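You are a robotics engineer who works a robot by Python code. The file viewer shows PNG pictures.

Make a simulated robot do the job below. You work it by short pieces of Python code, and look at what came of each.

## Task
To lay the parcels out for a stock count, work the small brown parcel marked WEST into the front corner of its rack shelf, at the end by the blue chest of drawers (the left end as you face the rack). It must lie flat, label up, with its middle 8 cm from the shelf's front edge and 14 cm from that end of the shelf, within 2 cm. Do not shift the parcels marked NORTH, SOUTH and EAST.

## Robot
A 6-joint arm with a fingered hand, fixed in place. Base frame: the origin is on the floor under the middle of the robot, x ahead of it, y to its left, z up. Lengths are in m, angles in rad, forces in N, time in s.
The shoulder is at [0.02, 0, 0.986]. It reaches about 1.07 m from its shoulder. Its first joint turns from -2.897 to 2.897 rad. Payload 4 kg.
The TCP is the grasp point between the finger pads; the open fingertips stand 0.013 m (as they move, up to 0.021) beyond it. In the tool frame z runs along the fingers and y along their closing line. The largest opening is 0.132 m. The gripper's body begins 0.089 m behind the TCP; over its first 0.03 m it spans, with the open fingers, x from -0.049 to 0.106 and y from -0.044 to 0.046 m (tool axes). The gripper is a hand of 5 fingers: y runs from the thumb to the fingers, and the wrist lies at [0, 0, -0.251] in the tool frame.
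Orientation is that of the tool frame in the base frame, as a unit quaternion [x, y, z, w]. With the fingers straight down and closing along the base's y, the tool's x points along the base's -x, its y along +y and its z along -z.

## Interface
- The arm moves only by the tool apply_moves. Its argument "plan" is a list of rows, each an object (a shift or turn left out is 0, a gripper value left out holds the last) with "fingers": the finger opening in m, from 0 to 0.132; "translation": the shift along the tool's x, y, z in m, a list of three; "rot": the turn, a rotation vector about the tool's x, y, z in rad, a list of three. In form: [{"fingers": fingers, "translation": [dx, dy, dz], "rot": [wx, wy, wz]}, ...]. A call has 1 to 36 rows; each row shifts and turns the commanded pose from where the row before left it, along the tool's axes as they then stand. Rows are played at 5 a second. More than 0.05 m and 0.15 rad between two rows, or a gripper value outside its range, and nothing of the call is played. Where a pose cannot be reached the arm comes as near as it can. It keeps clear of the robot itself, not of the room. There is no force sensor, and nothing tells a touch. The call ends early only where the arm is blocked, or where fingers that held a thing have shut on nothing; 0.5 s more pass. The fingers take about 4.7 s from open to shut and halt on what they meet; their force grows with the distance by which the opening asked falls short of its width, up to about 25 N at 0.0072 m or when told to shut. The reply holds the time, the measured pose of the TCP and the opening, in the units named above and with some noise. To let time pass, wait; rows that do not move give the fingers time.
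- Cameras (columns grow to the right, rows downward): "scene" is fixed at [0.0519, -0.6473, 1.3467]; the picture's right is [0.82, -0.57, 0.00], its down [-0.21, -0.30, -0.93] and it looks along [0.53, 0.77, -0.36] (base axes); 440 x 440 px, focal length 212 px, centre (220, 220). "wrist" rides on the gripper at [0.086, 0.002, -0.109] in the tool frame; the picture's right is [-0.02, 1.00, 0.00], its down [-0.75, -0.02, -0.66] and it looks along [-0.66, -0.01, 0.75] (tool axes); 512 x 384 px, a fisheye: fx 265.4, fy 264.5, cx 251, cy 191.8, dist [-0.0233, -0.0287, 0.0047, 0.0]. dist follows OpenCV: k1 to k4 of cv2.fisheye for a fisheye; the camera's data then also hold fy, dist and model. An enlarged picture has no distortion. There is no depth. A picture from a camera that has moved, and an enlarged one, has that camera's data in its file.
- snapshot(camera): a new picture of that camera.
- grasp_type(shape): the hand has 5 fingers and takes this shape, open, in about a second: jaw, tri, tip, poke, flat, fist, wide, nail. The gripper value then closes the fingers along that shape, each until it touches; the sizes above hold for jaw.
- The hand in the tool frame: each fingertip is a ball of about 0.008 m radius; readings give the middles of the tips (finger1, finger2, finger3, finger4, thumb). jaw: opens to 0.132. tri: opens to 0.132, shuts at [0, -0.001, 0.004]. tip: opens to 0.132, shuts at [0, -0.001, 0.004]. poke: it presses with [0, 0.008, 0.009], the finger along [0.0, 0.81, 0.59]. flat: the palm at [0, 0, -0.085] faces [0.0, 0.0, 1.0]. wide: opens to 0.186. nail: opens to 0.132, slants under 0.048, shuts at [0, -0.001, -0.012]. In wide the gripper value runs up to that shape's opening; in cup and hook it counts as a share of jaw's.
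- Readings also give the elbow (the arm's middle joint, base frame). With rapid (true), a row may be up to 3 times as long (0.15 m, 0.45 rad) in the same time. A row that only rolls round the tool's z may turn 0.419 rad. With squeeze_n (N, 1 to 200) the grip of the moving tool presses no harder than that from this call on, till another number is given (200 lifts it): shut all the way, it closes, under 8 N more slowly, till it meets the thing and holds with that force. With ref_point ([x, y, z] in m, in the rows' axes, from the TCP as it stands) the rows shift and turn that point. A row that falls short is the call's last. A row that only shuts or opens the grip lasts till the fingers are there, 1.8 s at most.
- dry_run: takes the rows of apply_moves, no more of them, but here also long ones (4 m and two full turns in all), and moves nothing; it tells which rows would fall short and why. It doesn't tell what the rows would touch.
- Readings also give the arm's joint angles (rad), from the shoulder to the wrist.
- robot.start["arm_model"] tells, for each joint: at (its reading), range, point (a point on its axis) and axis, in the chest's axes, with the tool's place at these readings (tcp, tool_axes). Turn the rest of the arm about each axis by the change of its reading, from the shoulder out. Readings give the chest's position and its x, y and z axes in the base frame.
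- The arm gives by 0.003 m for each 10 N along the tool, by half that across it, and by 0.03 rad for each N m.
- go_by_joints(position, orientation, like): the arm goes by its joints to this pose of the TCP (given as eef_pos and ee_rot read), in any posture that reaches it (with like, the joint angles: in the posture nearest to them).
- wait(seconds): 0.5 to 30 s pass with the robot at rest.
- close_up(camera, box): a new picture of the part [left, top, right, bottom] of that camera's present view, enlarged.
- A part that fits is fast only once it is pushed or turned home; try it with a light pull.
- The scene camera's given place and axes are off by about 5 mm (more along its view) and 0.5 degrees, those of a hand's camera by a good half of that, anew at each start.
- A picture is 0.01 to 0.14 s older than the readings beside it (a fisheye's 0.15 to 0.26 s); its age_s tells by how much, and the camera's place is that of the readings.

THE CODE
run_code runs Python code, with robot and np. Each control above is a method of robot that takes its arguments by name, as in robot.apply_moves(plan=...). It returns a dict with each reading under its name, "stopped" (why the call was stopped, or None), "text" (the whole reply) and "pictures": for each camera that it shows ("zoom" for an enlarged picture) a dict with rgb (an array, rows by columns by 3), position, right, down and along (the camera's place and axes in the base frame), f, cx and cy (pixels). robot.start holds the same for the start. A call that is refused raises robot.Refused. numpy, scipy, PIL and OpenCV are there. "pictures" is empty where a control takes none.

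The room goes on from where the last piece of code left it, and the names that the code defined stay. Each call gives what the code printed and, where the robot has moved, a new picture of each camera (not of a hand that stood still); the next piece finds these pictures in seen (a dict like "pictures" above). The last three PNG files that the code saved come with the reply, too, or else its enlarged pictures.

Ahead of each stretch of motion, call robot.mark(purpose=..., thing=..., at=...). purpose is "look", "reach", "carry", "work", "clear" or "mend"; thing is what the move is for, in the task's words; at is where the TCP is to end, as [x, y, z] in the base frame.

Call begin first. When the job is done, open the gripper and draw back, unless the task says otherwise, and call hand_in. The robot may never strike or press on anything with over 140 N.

Request:
begin()

```text
The code runs in /workdir/runs/start0.
time: 0.0
eef_pos: [0.4663, -0.0457, 1.0436]
ee_rot: [0.0, 1.0, 0.0, 0.0]
grip_width: 0.132
shape: jaw
fingertips: [[0.0349, 0.0738, 0.0048], [0.0121, 0.0738, 0.0058], [-0.0129, 0.074, 0.0053], [-0.0358, 0.0741, 0.0048], [0.0003, -0.0763, 0.0027]]
joint angles: [0.099, 0.166, 0.0, 1.897, 0.0, 1.08, -1.67]
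elbow: [0.1314, -0.0121, 1.4272]
chest position: [0.0001, -0.0005, 0.985]
chest axes: [[1.0, 0.0, 0.0], [0.0, 1.0, 0.0], [0.0, 0.0, 1.0]]
at 0 s; pictures: scene, wrist
```

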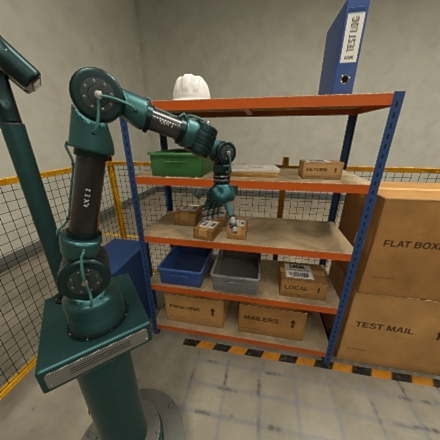

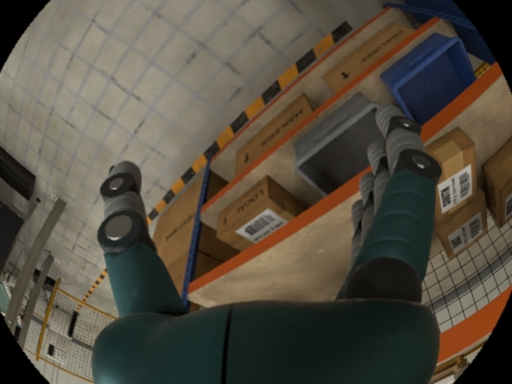

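```python
from PIL import Image
import json
print({k:v for k,v in robot.start.items() if k not in('pictures','text')})
for c,p in robot.start['pictures'].items():
    print(c,{k:v for k,v in p.items() if k!='rgb'})
r=robot.close_up(camera='scene',box=[150,170,270,290])
z1=r['pictures']['zoom']
print({k:v for k,v in z1.items() if k!='rgb'},z1['rgb'].shape)
r=robot.close_up(camera='scene',box=[110,100,410,400])
z2=r['pictures']['zoom']
r=robot.close_up(camera='wrist',box=[384,100,512,270])
z3=r['pictures']['zoom']
print({k:v for k,v in z3.items() if k!='rgb'},z3['rgb'].shape)
```

```text
{'stopped': None, 'time': 0.0, 'eef_pos': [0.4663, -0.0457, 1.0436], 'ee_rot': [0.0, 1.0, 0.0, 0.0], 'grip_width': 0.132, 'shape': 'jaw', 'fingertips': [[0.0349, 0.0738, 0.0048], [0.0121, 0.0738, 0.0058], [-0.0129, 0.074, 0.0053], [-0.0358, 0.0741, 0.0048], [0.0003, -0.0763, 0.0027]], 'joint angles': [0.099, 0.166, 0.0, 1.897, 0.0, 1.08, -1.67], 'elbow': [0.1314, -0.0121, 1.4272], 'chest position': [0.0001, -0.0005, 0.985], 'chest axes': [[1.0, 0.0, 0.0], [0.0, 1.0, 0.0], [0.0, 0.0, 1.0]], 'arm_model': {'at': [0.09948, 0.16528, 0.0, 1.8963, 0.00017, 1.08001, -1.67045], 'range': [[-2.86234, 2.86234], [-1.46608, 2.05949], [0.0, 0.0], [0.03491, 2.56563], [-1.46608, 1.46608], [-2.00713, 2.00713], [-3.00197, 3.00197]], 'point': [[0.02, 0.0, -0.1761], [0.02, 0.0, 0.0], [0.0423, -0.0022, 0.1346], [0.134, -0.0114, 0.4419], [0.3927, -0.0372, 0.3487], [0.4665, -0.0446, 0.3091], [0.4665, -0.0446, 0.2391]], 'axis': [[0.0, 0.0, -1.0], [0.0994, 0.995, 0.0], [0.0, 0.0, 0.0], [0.0994, 0.995, 0.0], [-0.469, 0.0468, -0.882], [0.0996, 0.995, -0.0001], [0.0, -0.0001, -1.0]], 'slides': [False, False, False, False, False, False, False], 'tcp': [0.4665, -0.0446, 0.0577], 'tool_axes': [[-1.0, 0.0, 0.0], [0.0, 1.0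, -0.0001], [0.0, -0.0001, -1.0]]}}
scene {'position': array([ 0.0519, -0.6473,  1.3467]), 'right': array([ 0.8247, -0.5655,  0.    ]), 'down': array([-0.2059, -0.3003, -0.9314]), 'along': array([ 0.5267,  0.7681, -0.3641]), 'f': 211.7, 'cx': 220.0, 'cy': 220.0, 'age_s': 0.091}
wrist {'position': array([ 0.3822, -0.0433,  1.1513]), 'right': array([2.000e-02, 9.998e-01, 3.000e-04]), 'down': array([ 0.7529, -0.0153,  0.658 ]), 'along': array([ 0.6578, -0.013 , -0.7531]), 'f': 265.4, 'cx': 251.0, 'cy': 191.8, 'fy': 264.5, 'dist': array([-0.0233, -0.0287,  0.0047,  0.    ]), 'model': 'fisheye', 'age_s': 0.211}
{'position': array([ 0.0519, -0.6473,  1.3467]), 'right': array([ 0.8247, -0.5655,  0.    ]), 'down': array([-0.2059, -0.3003, -0.9314]), 'along': array([ 0.5267,  0.7681, -0.3641]), 'f': 776.1, 'cx': 256.7, 'cy': 183.3, 'age_s': 0.091} (440, 440, 3)
{'position': array([ 0.3822, -0.0433,  1.1513]), 'right': array([2.000e-02, 9.998e-01, 3.000e-04]), 'down': array([ 0.7529, -0.0153,  0.658 ]), 'along': array([ 0.6578, -0.013 , -0.7531]), 'f': 374.3, 'cx': -207.3, 'cy': 278.5, 'age_s': 0.211} (512, 512, 3)
at 0 s; pictures: 002_zoom.png, 003_zoom.png, 004_zoom.png
```

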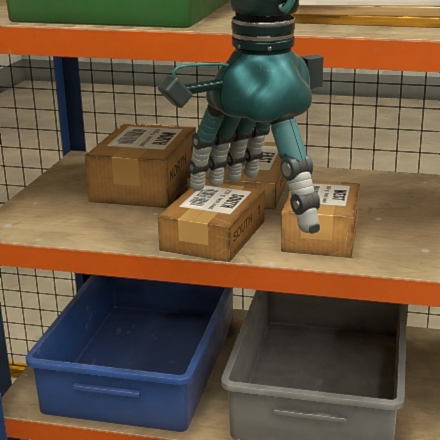

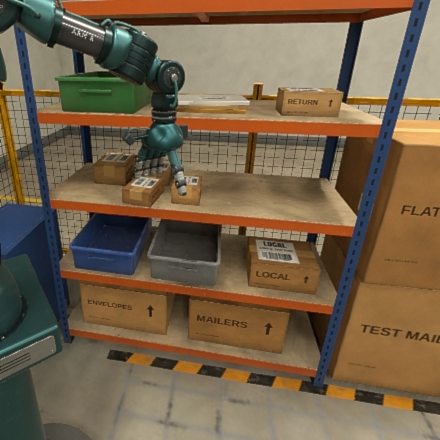

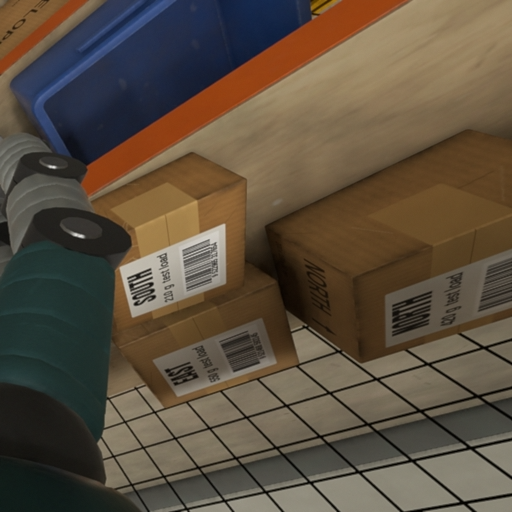

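```python
import cv2
from scipy.spatial.transform import Rotation as Rot
def ray(p,u,v):
    if p.get('model')=='fisheye':
        K=np.array([[p['f'],0,p['cx']],[0,p['fy'],p['cy']],[0,0,1.]])
        x,y=cv2.fisheye.undistortPoints(np.array([[[u,v]]],float),K,np.array(p['dist'],float))[0,0]
    else:
        x=(u-p['cx'])/p['f'];y=(v-p['cy'])/p.get('fy',p['f'])
    d=x*np.array(p['right'])+y*np.array(p['down'])+np.array(p['along'])
    return np.array(p['position']),d/np.linalg.norm(d)
def proj(p,X):
    X=np.atleast_2d(X)-np.array(p['position'])
    c=np.stack([X@p['right'],X@p['down'],X@p['along']],1)
    if p.get('model')=='fisheye':
        r=np.hypot(c[:,0],c[:,1]);th=np.arctan2(r,c[:,2]);k=p['dist']
        td=th*(1+k[0]*th**2+k[1]*th**4+k[2]*th**6+k[3]*th**8)
        return np.stack([p['cx']+p['f']*td*c[:,0]/r,p['cy']+p['fy']*td*c[:,1]/r],1)
    return np.stack([p['cx']+p['f']*c[:,0]/c[:,2],p['cy']+p['f']*c[:,1]/c[:,2]],1)
def tri(*rs):
    A=np.zeros((3,3));b=np.zeros(3)
    for o,d in rs:
        M=np.eye(3)-np.outer(d,d);A+=M;b+=M@o
    X=np.linalg.solve(A,b)
    return X,[float(np.linalg.norm(np.cross(X-o,d))) for o,d in rs]
def onz(r,z):
    o,d=r;return o+d*(z-o[2])/d[2]
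def save(p,name,s=2):
    im=Image.fromarray(p['rgb']);im=im.resize((im.width*s,im.height*s),Image.LANCZOS);im.save(name)
def zoom(cam,box):
    return robot.close_up(camera=cam,box=box)['pictures']['zoom']
s0=robot.start['pictures']['scene'];w0=robot.start['pictures']['wrist']
za=zoom('scene',[185,190,258,263]);save(za,'a.png')
zb=zoom('scene',[130,185,203,258]);save(zb,'b.png')
zc=zoom('scene',[300,200,373,273]);save(zc,'c.png')
```

```text
at 0 s; pictures: a.png, b.png, c.png
```

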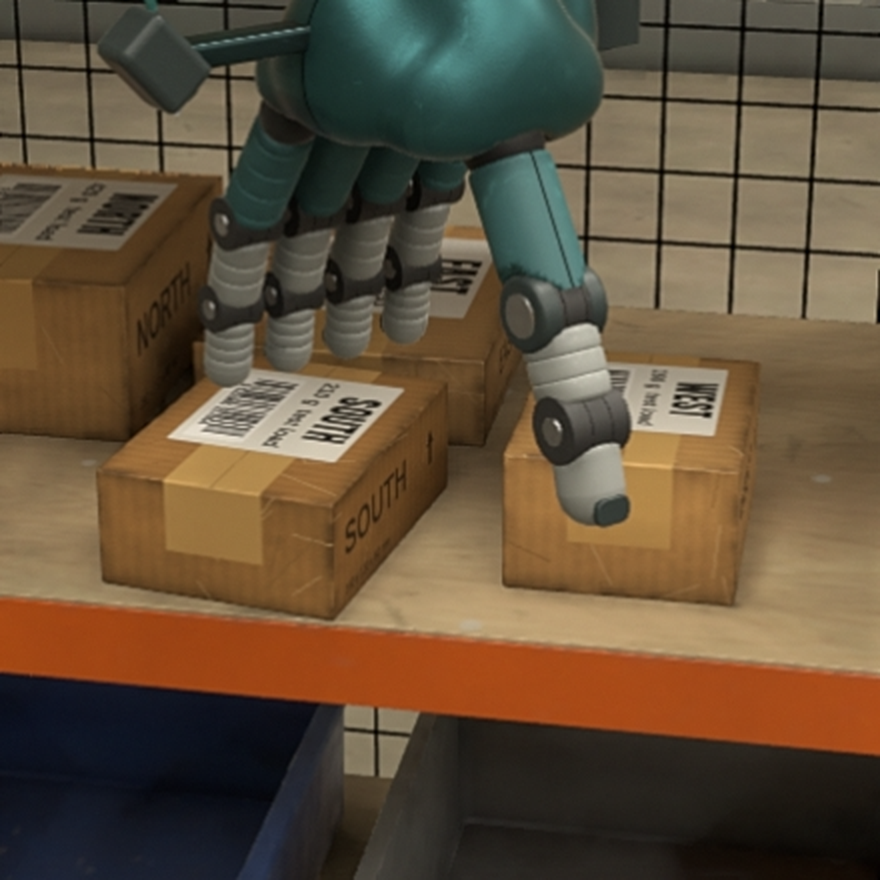

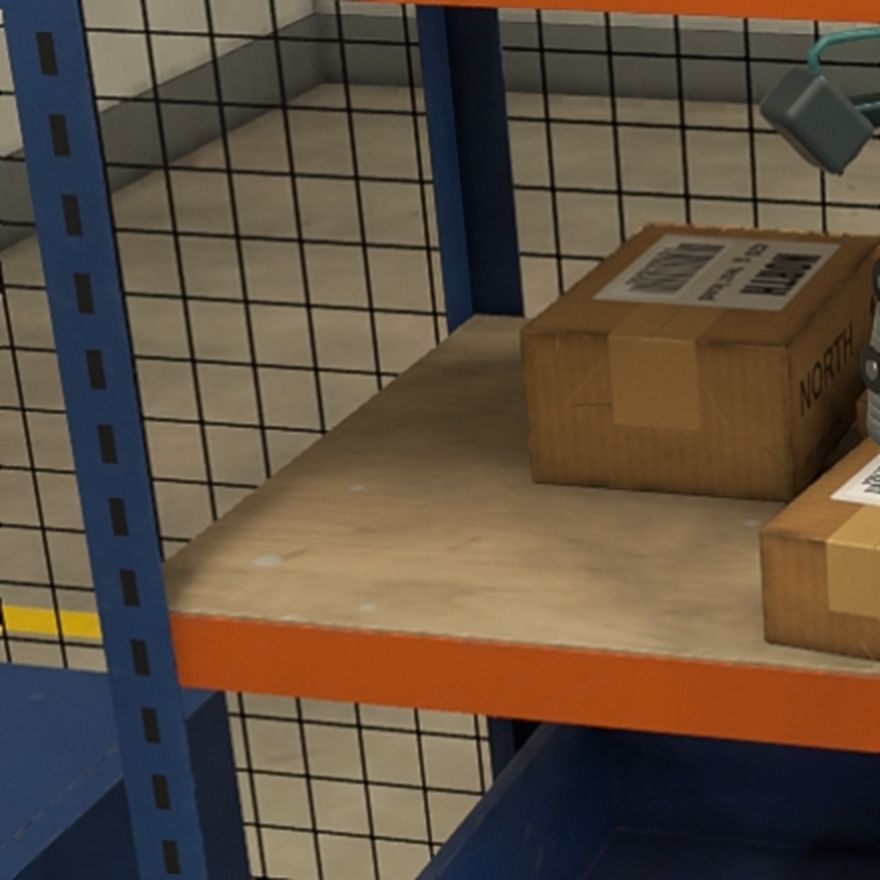

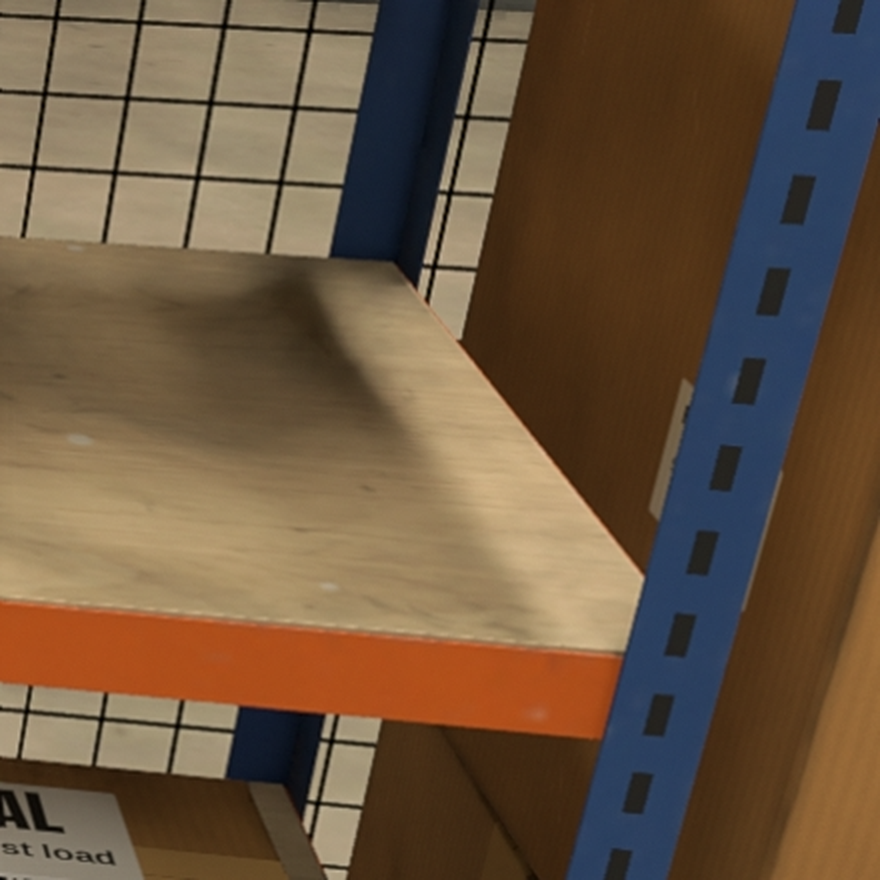

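```python
save(z3,'a.png')
z4=zoom('wrist',[170,200,300,320]);save(z4,'b.png')
z5=zoom('wrist',[400,250,512,384]);save(z5,'c.png')
print(z4['rgb'].shape,z5['rgb'].shape)
```

```text
(512, 512, 3) (512, 512, 3)
at 0 s; pictures: a.png, b.png, c.png
```

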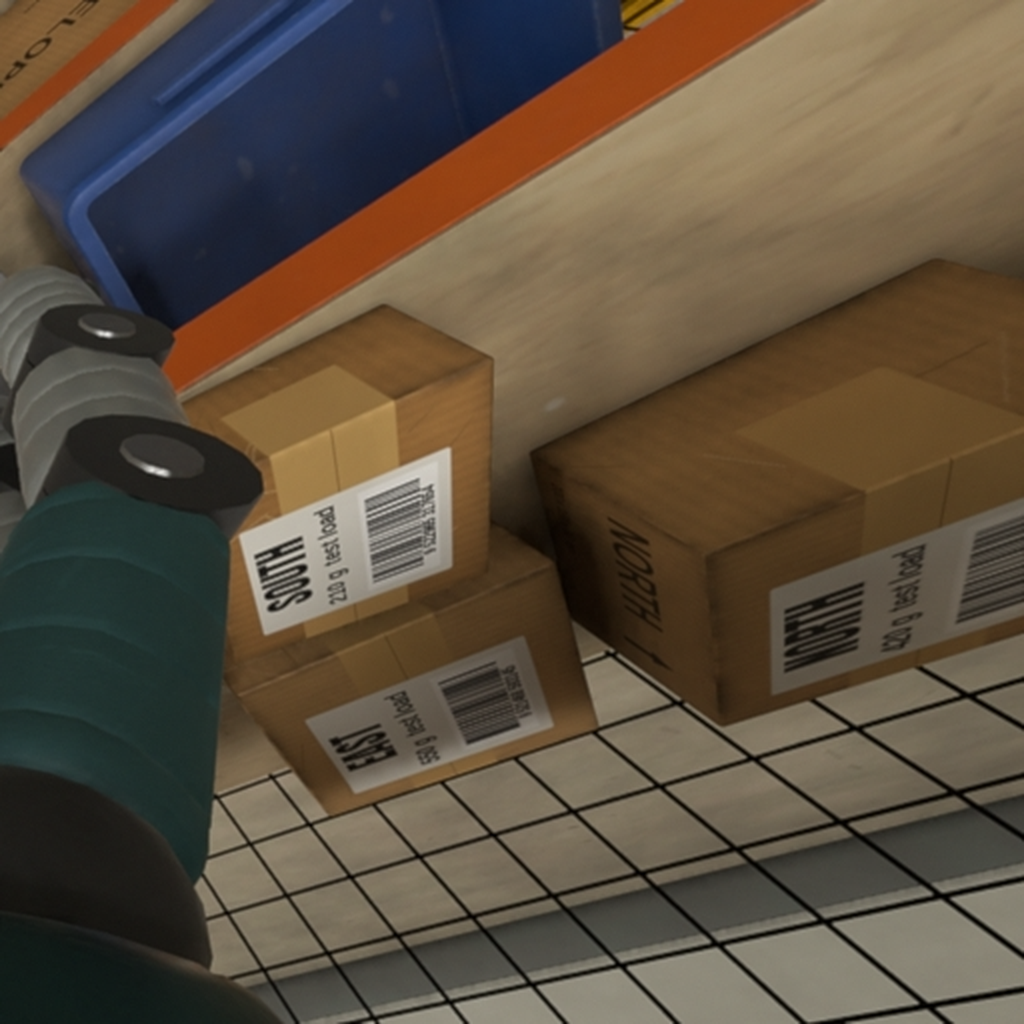

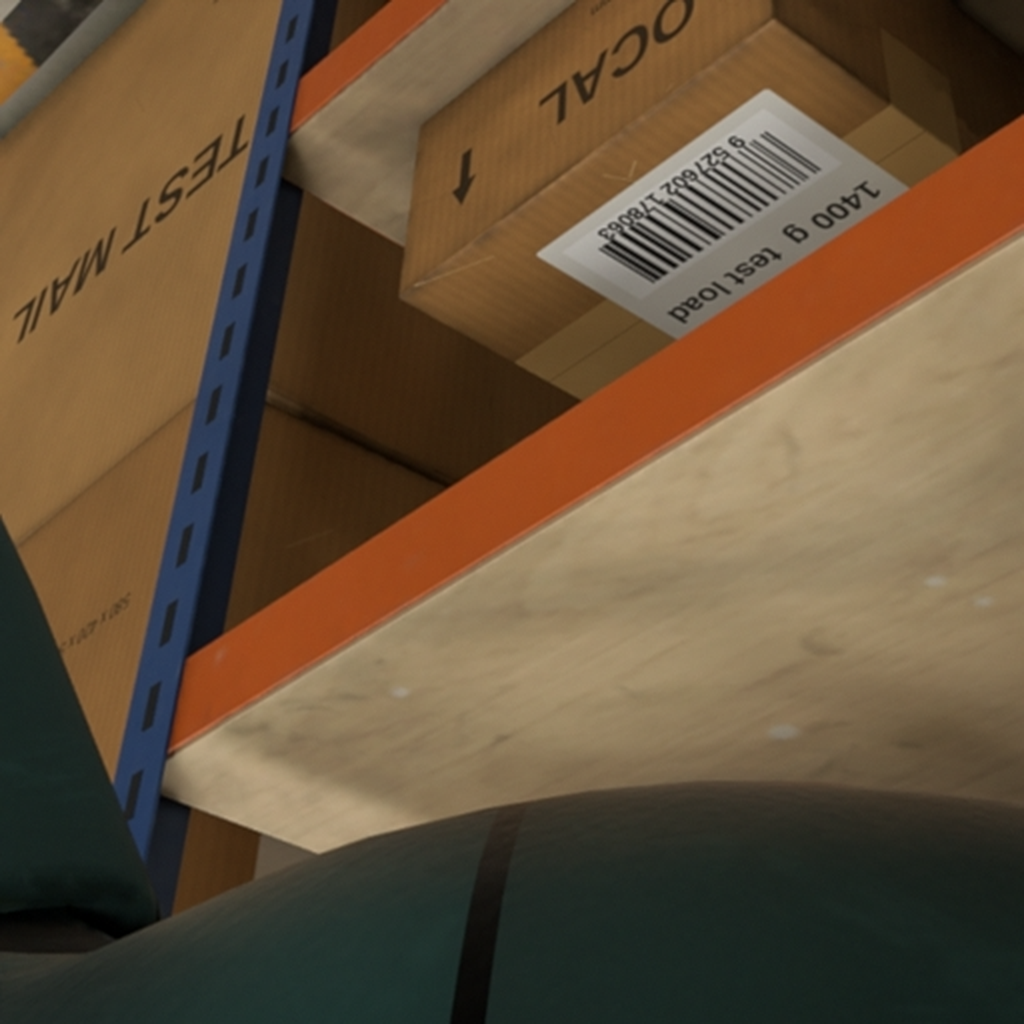

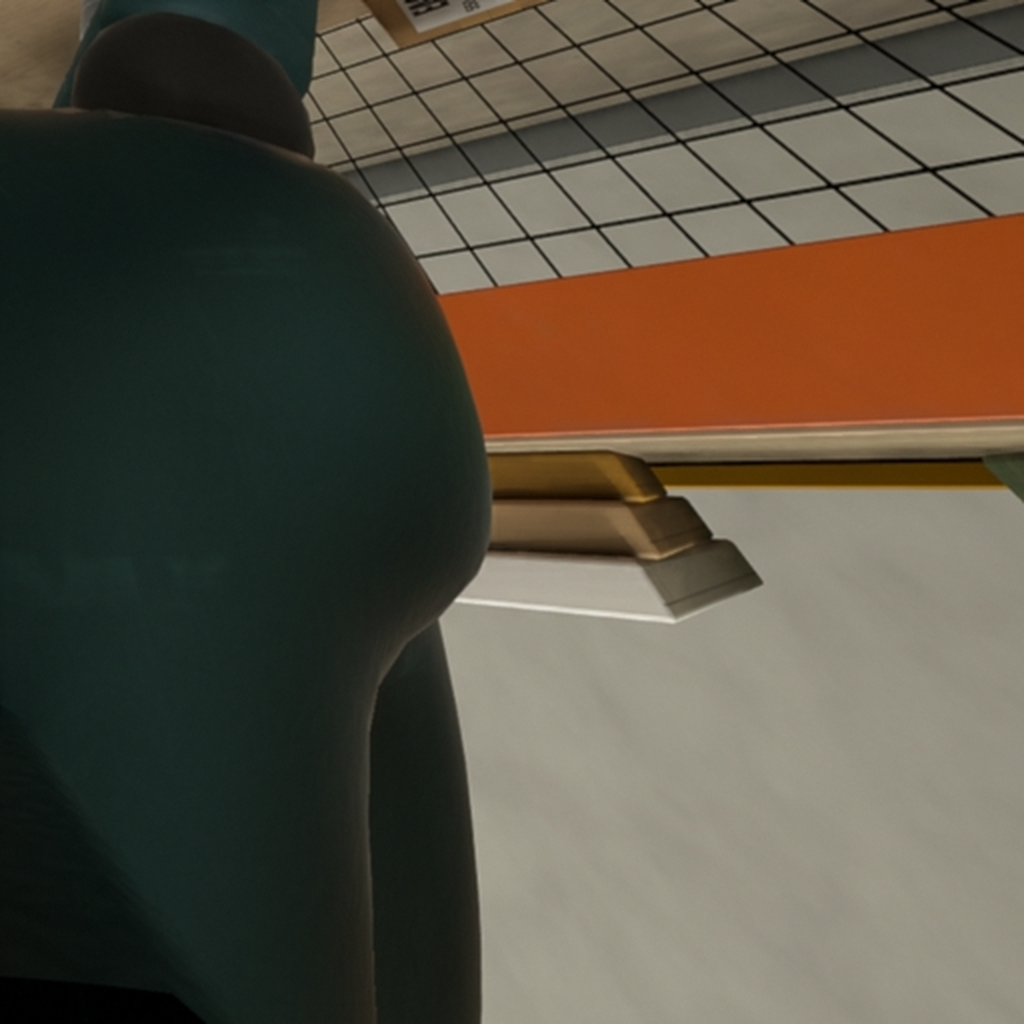

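```python
np.set_printoptions(precision=4,suppress=True)
def R2(p,u,v): return ray(p,u/2,v/2)
pairs={
'S bot FL':(R2(za,103,582),R2(z3,386,304)),
'S top FL':(R2(za,98,470),R2(z3,493,359)),
'S lab FL':(R2(za,167,437),R2(z3,451,448)),
'S lab FR':(R2(za,334,462),R2(z3,239,536)),
'S lab BR':(R2(za,404,389),R2(z3,266,634)),
'N bot FL':(R2(zb,532,482),R2(z3,937,259)),
'N bot FR':(R2(zb,790,501),R2(z3,531,452)),
'N top FR':(R2(zb,787,347),R2(z3,709,556)),
'N lab FR':(R2(zb,778,310),R2(z3,770,590)),
'N lab BR':(R2(zb,840,245),R2(z3,772,694)),
'spot':(R2(zb,752,523),R2(z3,555,405)),
'shelf R top':(R2(zc,624,656),R2(z4,168,755)),
'shelf R bot':(R2(zc,604,739),R2(z4,187,659)),
'spot2':(R2(zc,328,587),R2(z4,401,692)),
'spot3':(R2(zc,79,440),R2(z4,783,733)),
}
for k,v in pairs.items():
    print(k,*tri(*v))
```

```text
S bot FL [0.5266 0.31   0.8247] [0.00294484795458467, 0.002944847954584591]
S top FL [0.5217 0.2983 0.8865] [0.0024040476908477504, 0.0024040476908477955]
S lab FL [0.5611 0.3078 0.8895] [0.0034125894580514867, 0.003412589458051471]
S lab FR [0.6219 0.264  0.8755] [0.005160206237385345, 0.005160206237385502]
S lab BR [0.7    0.3245 0.8714] [0.0073434471557371275, 0.0073434471557372455]
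N bot FL [0.5034 0.513  0.8387] [0.0012578263841948208, 0.0012578263841948186]
N bot FR [0.5939 0.4095 0.8441] [0.002682494674031397, 0.00268249467403145]
N top FR [0.5692 0.3567 0.9471] [0.0023877904094342134, 0.0023877904094341666]
N lab FR [0.5718 0.3662 0.9617] [0.0009871496095714284, 0.0009871496095714245]
N lab BR [0.5573 0.2821 1.0183] [0.0033364536488166207, 0.0033364536488165513]
spot [0.5708 0.4066 0.8391] [0.002727771480694819, 0.0027277714806951104]
shelf R top [ 1.1265 -0.2548  0.7921] [0.003744929859749043, 0.0037449298597489883]
shelf R bot [ 1.127  -0.2549  0.7506] [0.004692374807768286, 0.004692374807768044]
spot2 [ 1.0771 -0.1531  0.7927] [0.004759575990533666, 0.00475957599053391]
spot3 [ 1.1171 -0.001   0.7919] [0.005458287167063244, 0.005458287167063259]
at 0 s; pictures: none, as the robot has not moved
```

```python
for h in (0.79,0.80,0.81):
  print(h)
  for k in ['S bot FL','N bot FL','N bot FR','spot','shelf R top','spot2','spot3']:
    print(' ',k,onz(pairs[k][0],h),onz(pairs[k][1],h))
  print('  front scene',[onz(R2(*a),h)[:2] for a in [(zb,171,613),(za,0,598),(za,880,674),(zc,0,602),(zc,624,656)]])
  print('  front wrist',[onz(R2(*a),h)[:2] for a in [(z3,822,0),(z3,178,394),(z4,1024,226),(z4,168,755)]])
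zd=zoom('scene',[290,320,363,393]);save(zd,'a.png')
ze=zoom('scene',[125,280,198,353]);save(ze,'b.png')
z6=zoom('wrist',[130,100,290,260]);save(z6,'c.png')
```

```text
0.79
  S bot FL [0.5601 0.3706 0.79  ] [0.5396 0.35   0.79  ]
  N bot FL [0.5467 0.6271 0.79  ] [0.5226 0.5971 0.79  ]
  N bot FR [0.654  0.5204 0.79  ] [0.6291 0.492  0.79  ]
  spot [0.6224 0.5051 0.79  ] [0.5986 0.4805 0.79  ]
  shelf R top [ 1.1388 -0.2508  0.79  ] [ 1.1222 -0.2542  0.79  ]
  spot2 [ 1.0923 -0.1468  0.79  ] [ 1.0721 -0.1527  0.79  ]
  spot3 [1.1327 0.0071 0.79  ] [ 1.1087 -0.0015  0.79  ]
  front scene [array([0.3289, 0.5695]), array([0.5107, 0.3833]), array([0.8081, 0.086 ]), array([ 0.9604, -0.0727]), array([ 1.1388, -0.2508])]
  front wrist [array([0.4202, 0.4366]), array([0.5877, 0.2719]), array([0.7997, 0.0604]), array([ 1.1222, -0.2542])]
0.8
  S bot FL [0.5509 0.3523 0.8   ] [0.5352 0.3391 0.8   ]
  N bot FL [0.5378 0.6042 0.8   ] [0.5187 0.5794 0.8   ]
  N bot FR [0.6432 0.4994 0.8   ] [0.6223 0.4772 0.8   ]
  spot [0.6122 0.4844 0.8   ] [0.5926 0.466  0.8   ]
  shelf R top [ 1.1193 -0.258   0.8   ] [ 1.1018 -0.2484  0.8   ]
  spot2 [ 1.0736 -0.1558  0.8   ] [ 1.053  -0.1497  0.8   ]
  spot3 [ 1.1133 -0.0046  0.8   ] [ 1.0885 -0.0027  0.8   ]
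  front scene [array([0.3239, 0.5476]), array([0.5025, 0.3648]), array([0.7946, 0.0728]), array([ 0.9441, -0.083 ]), array([ 1.1193, -0.258 ])]
  front wrist [array([0.4191, 0.4233]), array([0.582 , 0.2632]), array([0.7882, 0.0576]), array([ 1.1018, -0.2484])]
0.81
  S bot FL [0.5418 0.334  0.81  ] [0.5309 0.3282 0.81  ]
  N bot FL [0.529  0.5813 0.81  ] [0.5148 0.5617 0.81  ]
  N bot FR [0.6324 0.4784 0.81  ] [0.6154 0.4624 0.81  ]
  spot [0.6019 0.4637 0.81  ] [0.5866 0.4515 0.81  ]
  shelf R top [ 1.0997 -0.2651  0.81  ] [ 1.0813 -0.2425  0.81  ]
  spot2 [ 1.0549 -0.1648  0.81  ] [ 1.0339 -0.1467  0.81  ]
  spot3 [ 1.0939 -0.0164  0.81  ] [ 1.0684 -0.0038  0.81  ]
  front scene [array([0.3189, 0.5258]), array([0.4942, 0.3463]), array([0.781 , 0.0597]), array([ 0.9278, -0.0933]), array([ 1.0997, -0.2651])]
  front wrist [array([0.4181, 0.41  ]), array([0.5763, 0.2544]), array([0.7766, 0.0547]), array([ 1.0813, -0.2425])]
at 0 s; pictures: a.png, b.png, c.png
```

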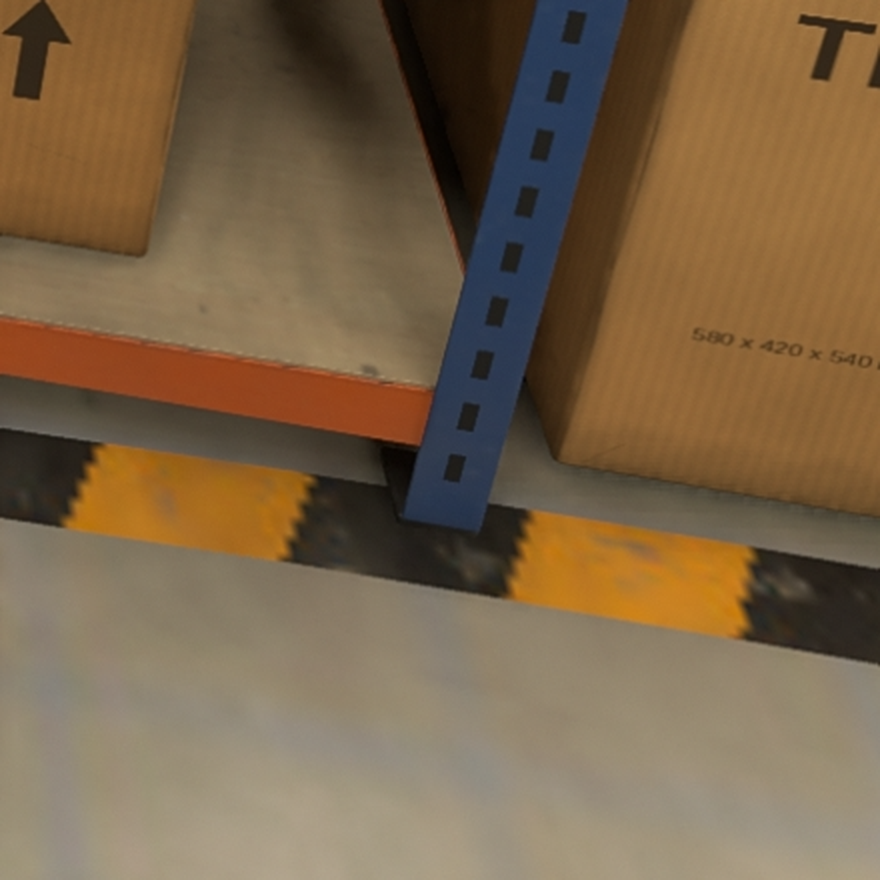

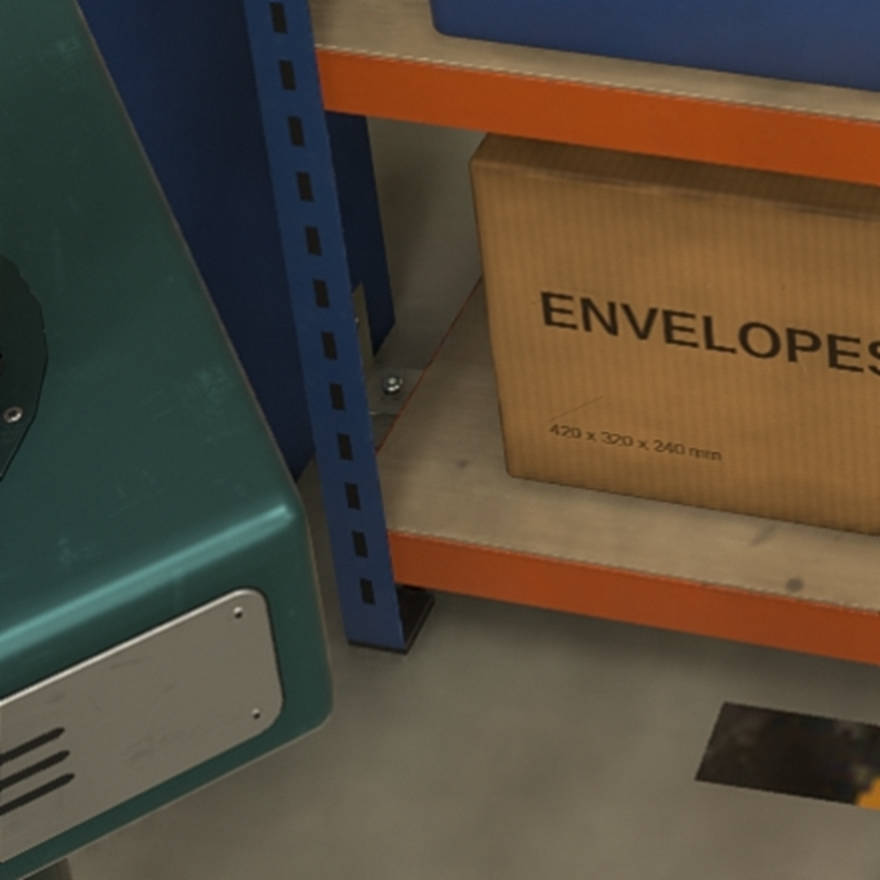

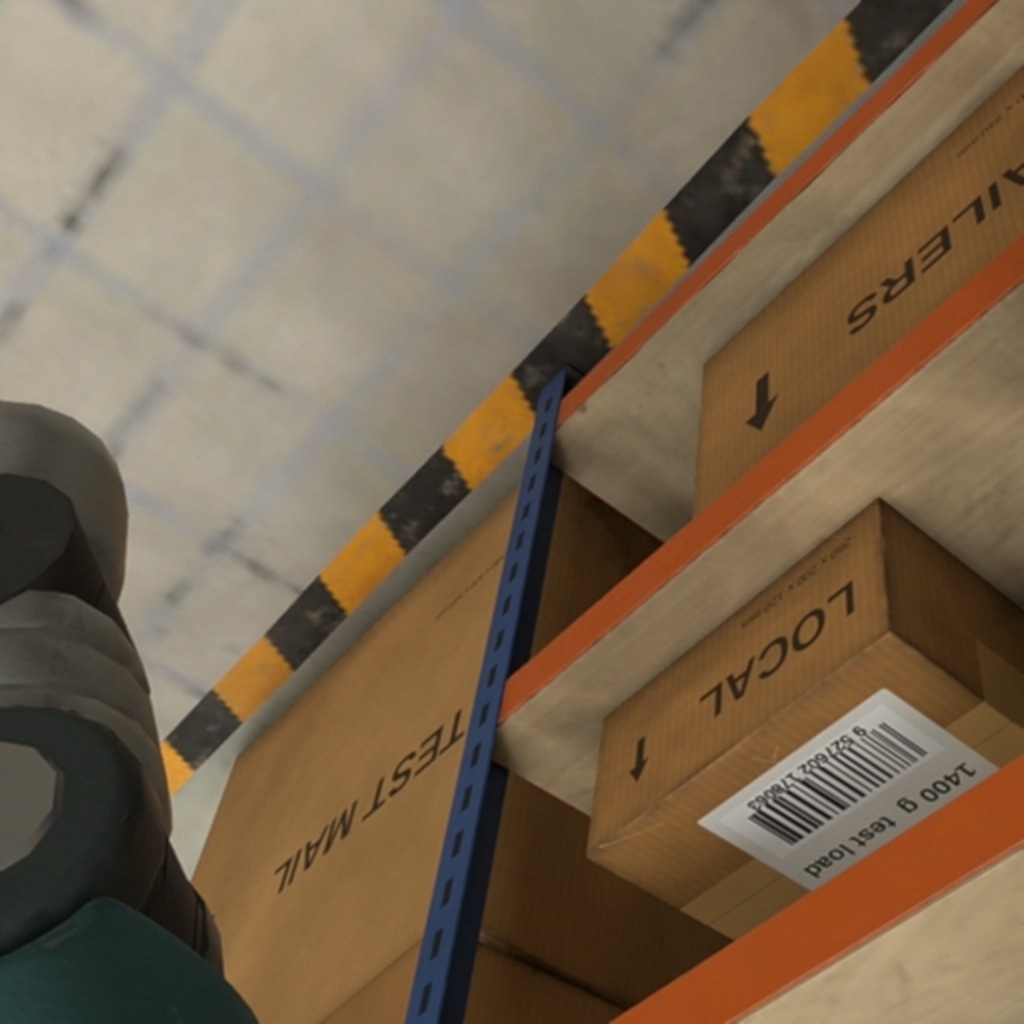

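```python
zf=zoom('scene',[120,140,193,213]);save(zf,'a.png')
zg=zoom('scene',[320,150,393,223]);save(zg,'b.png')
z7=zoom('wrist',[372,0,512,140]);save(z7,'c.png')
```

```text
at 0 s; pictures: a.png, b.png, c.png
```

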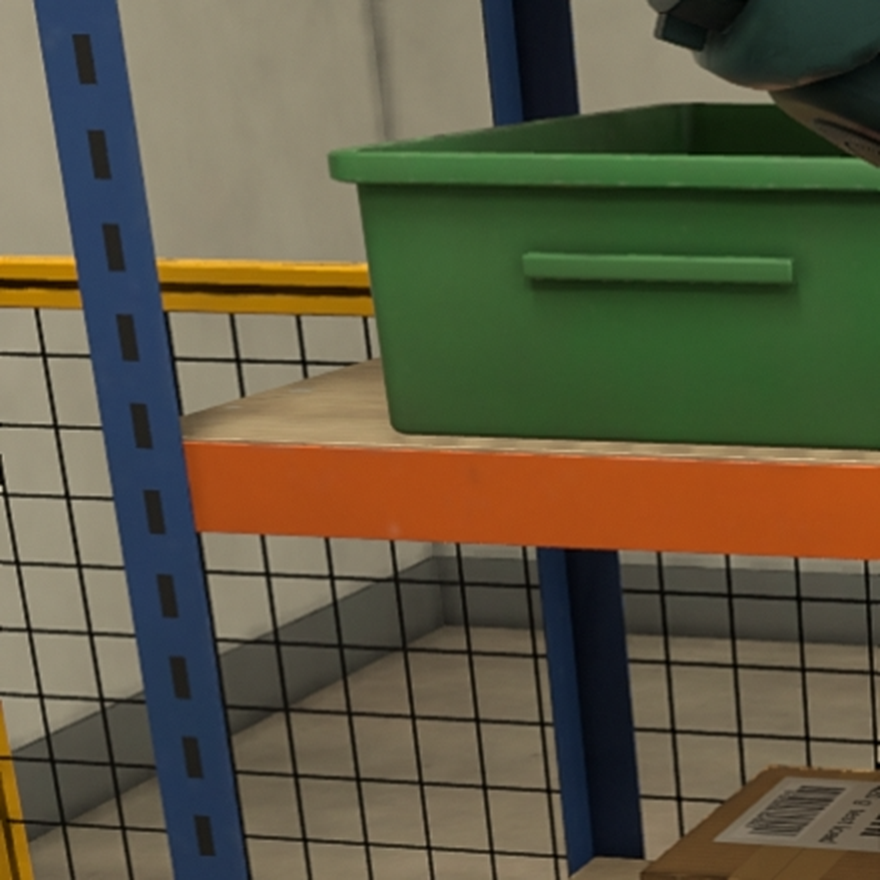

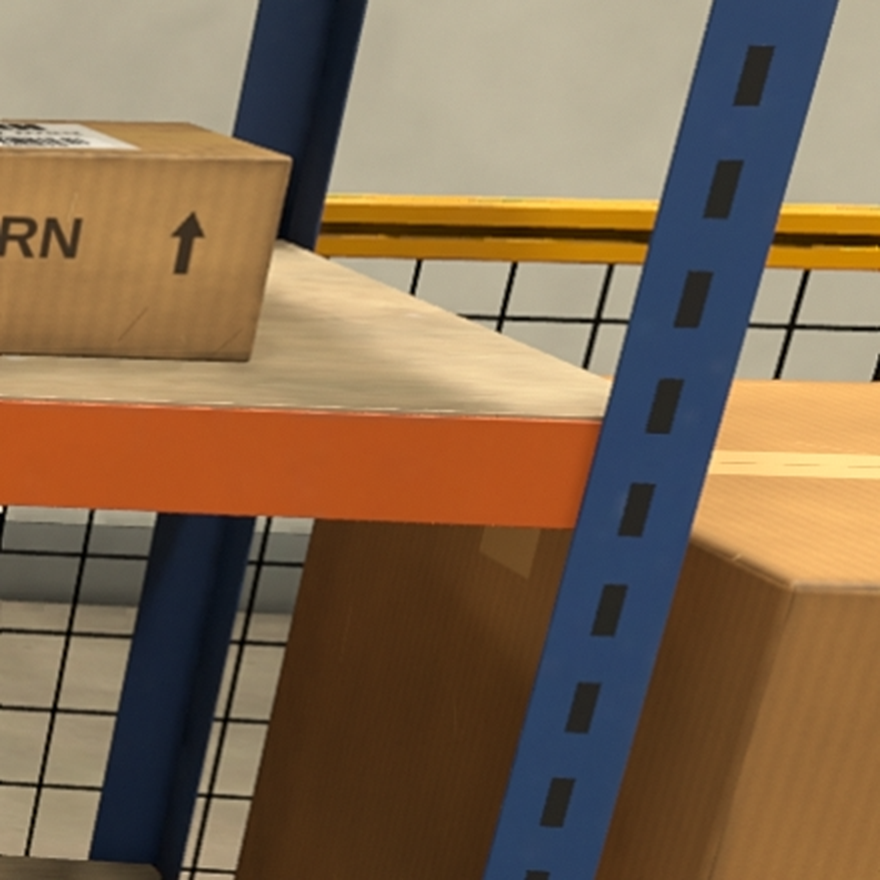

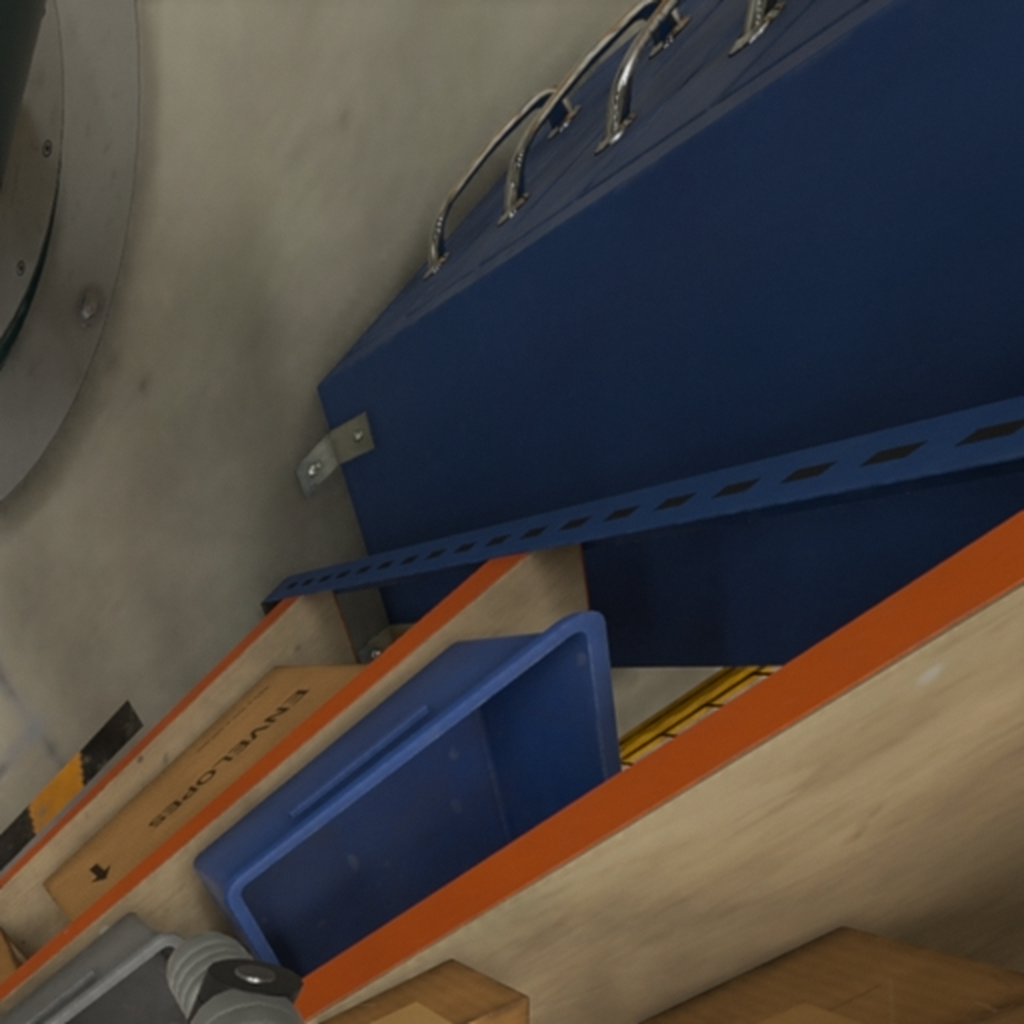

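```python
from scipy.optimize import least_squares
P0=dict(ox=0.30,oy=0.56,yaw=-np.pi/4,h=0.80,hb=0.755,H=1.16,Hb=1.11,uL=0.03,uR=1.17,W=1.2,D=0.45,h0=0.13,h1=0.46)
for c in 'sw':
    for k in ['rx','ry','rz','px','py','pz']: P0[c+k]=0.
for n,(u,v) in dict(S=(0.38,0.1),N=(0.2,0.28),E=(0.35,0.3),Wt=(0.55,0.1)).items():
    P0.update({n+'u':u,n+'v':v,n+'a':0.,n+'w':0.12,n+'l':0.15,n+'h':0.07})
def r2b(P,q):
    c,s=np.cos(P['yaw']),np.sin(P['yaw']);q=np.array(q,float)
    return np.array([P['ox']+c*q[0]-s*q[1],P['oy']+s*q[0]+c*q[1],q[2]])
def b2r(P,X):
    c,s=np.cos(P['yaw']),np.sin(P['yaw']);dx,dy=X[0]-P['ox'],X[1]-P['oy']
    return np.array([c*dx+s*dy,-s*dx+c*dy,X[2]])
def corr(P,p,c):
    q=dict(p);M=np.stack([p['right'],p['down'],p['along']],1)
    U_,_,V_=np.linalg.svd(M);M=U_@V_
    M2=M@Rot.from_rotvec([P[c+'rx'],P[c+'ry'],P[c+'rz']]).as_matrix()
    q['right'],q['down'],q['along']=M2.T
    q['position']=np.array(p['position'])+M@np.array([P[c+'px'],P[c+'py'],P[c+'pz']])
    return q
def corner(n,sx,sy,t,dim=None):
    d=dim or n
    def f(P):
        c,s=np.cos(P[n+'a']),np.sin(P[n+'a']);x,y=sx*P[d+'w']/2,sy*P[d+'l']/2
        return r2b(P,[P[n+'u']+c*x-s*y,P[n+'v']+s*x+c*y,P['h']+t*P[d+'h']])
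    return f
def pt(*a):
    return lambda P:r2b(P,[P[x] if isinstance(x,str) else (x(P) if callable(x) else x) for x in a])
cnt=[0]
def fr(val):
    cnt[0]+=1;k='f%d'%cnt[0];P0[k]=val;return k
obs=[]
def ob(f,*views,sig=1.5):
    for p,u,v in views:
        c='s' if np.allclose(p['position'],s0['position']) else 'w'
        obs.append((p,c,u/2,v/2,f,sig/2))
ht=lambda P:P['h']-0.001
ob(corner('S',-1,-1,0),(za,103,582),(z3,386,304),(zb,765,640),(z7,452,959))
ob(corner('S',-1,-1,1),(za,98,470),(z3,493,359),(zb,761,533))
ob(corner('S',1,-1,0),(za,333,620));ob(corner('S',1,-1,1),(za,333,505));ob(corner('S',1,1,1),(za,448,382));ob(corner('S',1,1,0),(za,447,487));ob(corner('S',-1,1,1),(z3,489,570))
sh=lambda P:P['h']+P['Sh'];nh=lambda P:P['h']+P['Nh']
ob(pt(fr(.33),fr(.05),sh),(za,167,437),(z3,451,448))
ob(pt(fr(.43),fr(.05),sh),(za,334,462),(z3,239,536))
ob(pt(fr(.43),fr(.15),sh),(za,404,389),(z3,266,634))
ob(corner('N',-1,-1,0),(zb,532,482),(z3,937,259),(z7,843,927))
ob(corner('N',1,-1,0),(zb,790,501),(z3,531,452))
ob(corner('N',1,-1,1),(zb,787,347),(z3,709,556))
ob(corner('N',-1,-1,1),(zb,521,331));ob(corner('N',-1,1,1),(zb,647,224));ob(corner('N',1,1,1),(z3,722,726),(za,222,177))
ob(pt(fr(.25),fr(.25),nh),(zb,778,310),(z3,770,590))
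ob(pt(fr(.25),fr(.35),nh),(zb,840,245),(z3,772,694))
ob(corner('E',1,-1,0),(za,485,446));ob(corner('E',1,-1,1),(za,485,362),(z3,238,695));ob(corner('E',-1,-1,1),(z3,553,562),(za,194,343));ob(corner('E',-1,1,1),(z3,598,727));ob(corner('E',1,1,1),(z3,331,817))
ob(corner('Wt',-1,-1,0),(za,503,586));ob(corner('Wt',1,-1,0),(za,733,605));ob(corner('Wt',-1,-1,1),(za,503,455));ob(corner('Wt',1,-1,1),(za,740,472));ob(corner('Wt',1,1,1),(za,761,363))
ob(pt(fr(.25),fr(.15),'h'),(zb,752,523),(z3,555,405))
ob(pt(fr(.05),fr(.05),'h'),(zb,267,561),sig=3)
ob(pt(fr(1.0),fr(.05),'h'),(zc,328,587),(z4,401,692))
ob(pt(fr(.9),fr(.15),'h'),(zc,79,440),(z4,783,733))
ob(pt('uR',0,ht),(zc,624,656),(z4,168,755));ob(pt('uR',0,'hb'),(zc,604,739),(z4,187,659))
ob(pt('uL',0,ht),(zb,171,613));ob(pt('uL',0,'hb'),(zb,180,686))
for vv,u0 in [((za,0,598),.3),((za,880,674),.7),((zc,0,602),.9),((z3,822,0),.2),((z3,178,394),.4),((z4,1024,226),.7),((z7,1024,582),.1)]: ob(pt(fr(u0),0,ht),vv)
ob(pt('uL',0,'H'),(zf,185,441));ob(pt('uL',0,'Hb'),(zf,196,531));ob(pt('uR',0,'H'),(zg,602,421));ob(pt('uR',0,'Hb'),(zg,576,529))
for vv,u0,k in [((z5,486,436),.5,'H'),((z5,1024,417),.3,'H'),((z5,440,295),.5,'Hb'),((z5,1024,212),.3,'Hb')]: ob(pt(fr(u0),0,k),vv)
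ob(pt('uR',0,'h0'),(zd,434,390),(z6,556,428),sig=2);ob(pt('uL',0,'h0'),(ze,389,531),(z7,297,598),sig=3)
ob(pt('uL',0,'h1'),(ze,317,47),(z7,528,553),sig=3);ob(pt('uR',0,'h1'),(z6,499,724),(z4,290,133),sig=2)
ob(pt('uR',-0.003,0.0),(zd,403,521),(z6,566,365),sig=3);ob(pt('uL',-0.003,0.0),(ze,405,653),sig=3)
ob(pt(fr(1.1),fr(-.05),0.),(zd,288,559),(z6,585,295),sig=3);ob(pt(fr(1.0),fr(-.05),0.),(zd,62,525),(z6,665,208),sig=3);ob(pt(fr(1.25),fr(-.05),0.),(zd,506,597),(z6,512,375),sig=3);ob(pt(fr(1.4),fr(-.05),0.),(zd,740,637),(z6,443,447),sig=3)
ob(pt(fr(.3),fr(-.05),0.),(ze,695,779),(z7,128,700),sig=2);ob(pt(fr(.3),fr(0.),0.),(ze,724,702),(z7,143,727),sig=2)
ob(pt(fr(.1),fr(0.05),'h0'),(ze,508,476),(z7,273,667),sig=3)
ob(pt(fr(1.1),fr(0.05),'h0'),(zd,147,256),(z6,705,364),sig=3)
ob(pt(0,'D','h'),(zb,472,315),sig=2);ob(pt(0,fr(.05),'h'),(zb,165,567));ob(pt(0,fr(.25),'h'),(zb,326,434))
ob(pt('W','D','h'),(zc,394,262),sig=2);ob(pt('W',fr(.05),'h'),(zc,643,577),(z4,162,795),(z4,318,853),sig=1e3)
ob(pt('W',fr(.05),'h'),(zc,643,577));ob(pt('W',fr(.05),'h'),(z4,162,795));ob(pt('W',fr(.15),'h'),(z4,318,853))
def solve(P0,verbose=True):
    keys=list(P0)
    def res(x):
        P=dict(zip(keys,x));out=[];cache={}
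        for p,c,u,v,f,sg in obs:
            if id(p) not in cache: cache[id(p)]=corr(P,p,c)
            out+=list((proj(cache[id(p)],f(P))[0]-[u,v])/sg)
        for c,k in (('s',1),('w',0.6)):
            out+=[P[c+a]/(0.006*k) for a in('rx','ry','rz')]+[P[c+'px']/(.004*k),P[c+'py']/(.004*k),P[c+'pz']/(.008*k)]
        return np.array(out)
    s=least_squares(res,[P0[k] for k in keys],x_scale=0.01,loss='soft_l1',f_scale=2)
    P=dict(zip(keys,s.x));sd=np.sqrt(np.diag(np.linalg.pinv(s.jac.T@s.jac)))
    if verbose:
        print(', '.join('%s %.4f(%.4f)'%(k,P[k],e) for k,e in zip(keys,sd) if k[0]!='f'))
        r=s.fun[:2*len(obs)].reshape(-1,2);print('rms',np.sqrt((r**2).mean()),[(i,obs[i][2]*2,obs[i][3]*2,r[i].round(1)) for i in range(len(r)) if np.abs(r[i]).max()>2.5])
    return P
P=solve(P0)
```

```text
ox 0.2893(0.0041), oy 0.5639(0.0031), yaw -0.7843(0.0033), h 0.7958(0.0021), hb 0.7544(0.0020), H 1.1429(0.0029), Hb 1.1033(0.0028), uL 0.0309(0.0011), uR 1.1558(0.0036), W 1.1871(0.0039), D 0.4375(0.0028), h0 0.0963(0.0017), h1 0.4466(0.0018), srx -0.0065(0.0010), sry -0.0086(0.0031), srz -0.0012(0.0013), spx 0.0009(0.0029), spy 0.0013(0.0025), spz 0.0036(0.0044), wrx 0.0023(0.0010), wry -0.0005(0.0022), wrz 0.0041(0.0026), wpx 0.0001(0.0022), wpy 0.0002(0.0021), wpz -0.0031(0.0035), Su 0.3994(0.0016), Sv 0.0907(0.0009), Sa -0.1512(0.0035), Sw 0.1191(0.0007), Sl 0.1573(0.0013), Sh 0.0582(0.0005), Nu 0.2178(0.0013), Nv 0.2834(0.0017), Na -0.0024(0.0033), Nw 0.1488(0.0006), Nl 0.1960(0.0021), Nh 0.0885(0.0006), Eu 0.4007(0.0017), Ev 0.3247(0.0027), Ea 0.0038(0.0032), Ew 0.1591(0.0009), El 0.2205(0.0025), Eh 0.0480(0.0010), Wtu 0.5716(0.0021), Wtv 0.1221(0.0018), Wta 0.0000(0.0060), Wtw 0.1096(0.0008), Wtl 0.1378(0.0026), Wth 0.0681(0.0008)
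rms 0.541747592770738 []
at 0 s; pictures: none, as the robot has not moved
```

```python
def T_of(r): return np.array(r['eef_pos']),Rot.from_quat(r['ee_rot']).as_matrix()
p0,R0=T_of(robot.start)
zac=corr(P,za,'s');w0c=corr(P,w0,'w')
for k,a,b in [('th1',(519,317),(117,228)),('th2',(553,432),(116,183)),('f1',(220,222),(421,161)),('f2',(209,308),(406,122))]:
    X,e=tri(R2(zac,*a),ray(w0c,*b));print(k,R0.T@(X-p0),e)
print(proj(zac,[p0+R0@np.array(t) for t in robot.start['fingertips']])*2)
zh=zoom('scene',[165,120,285,240]);save(zh,'a.png')
zi=zoom('scene',[220,212,256,248]);save(zi,'b.png')
save(w0,'c.png')
```

```text
th1 [ 0.0119 -0.0543 -0.0453] [0.0005902958514254329, 0.0005902958514253766]
th2 [ 0.0102 -0.0684 -0.014 ] [4.4994076210405245e-05, 4.499407621038225e-05]
f1 [ 0.0448  0.0579 -0.0483] [0.0005133954638370582, 0.0005133954638370668]
f2 [ 0.0432  0.0703 -0.0156] [0.00026808189087151906, 0.00026808189087177385]
[[228.8307 358.5713]
 [289.0856 347.0091]
 [352.7976 330.0774]
 [409.6221 314.9678]
 [596.4383 486.8216]]
at 0 s; pictures: a.png, b.png, c.png
```

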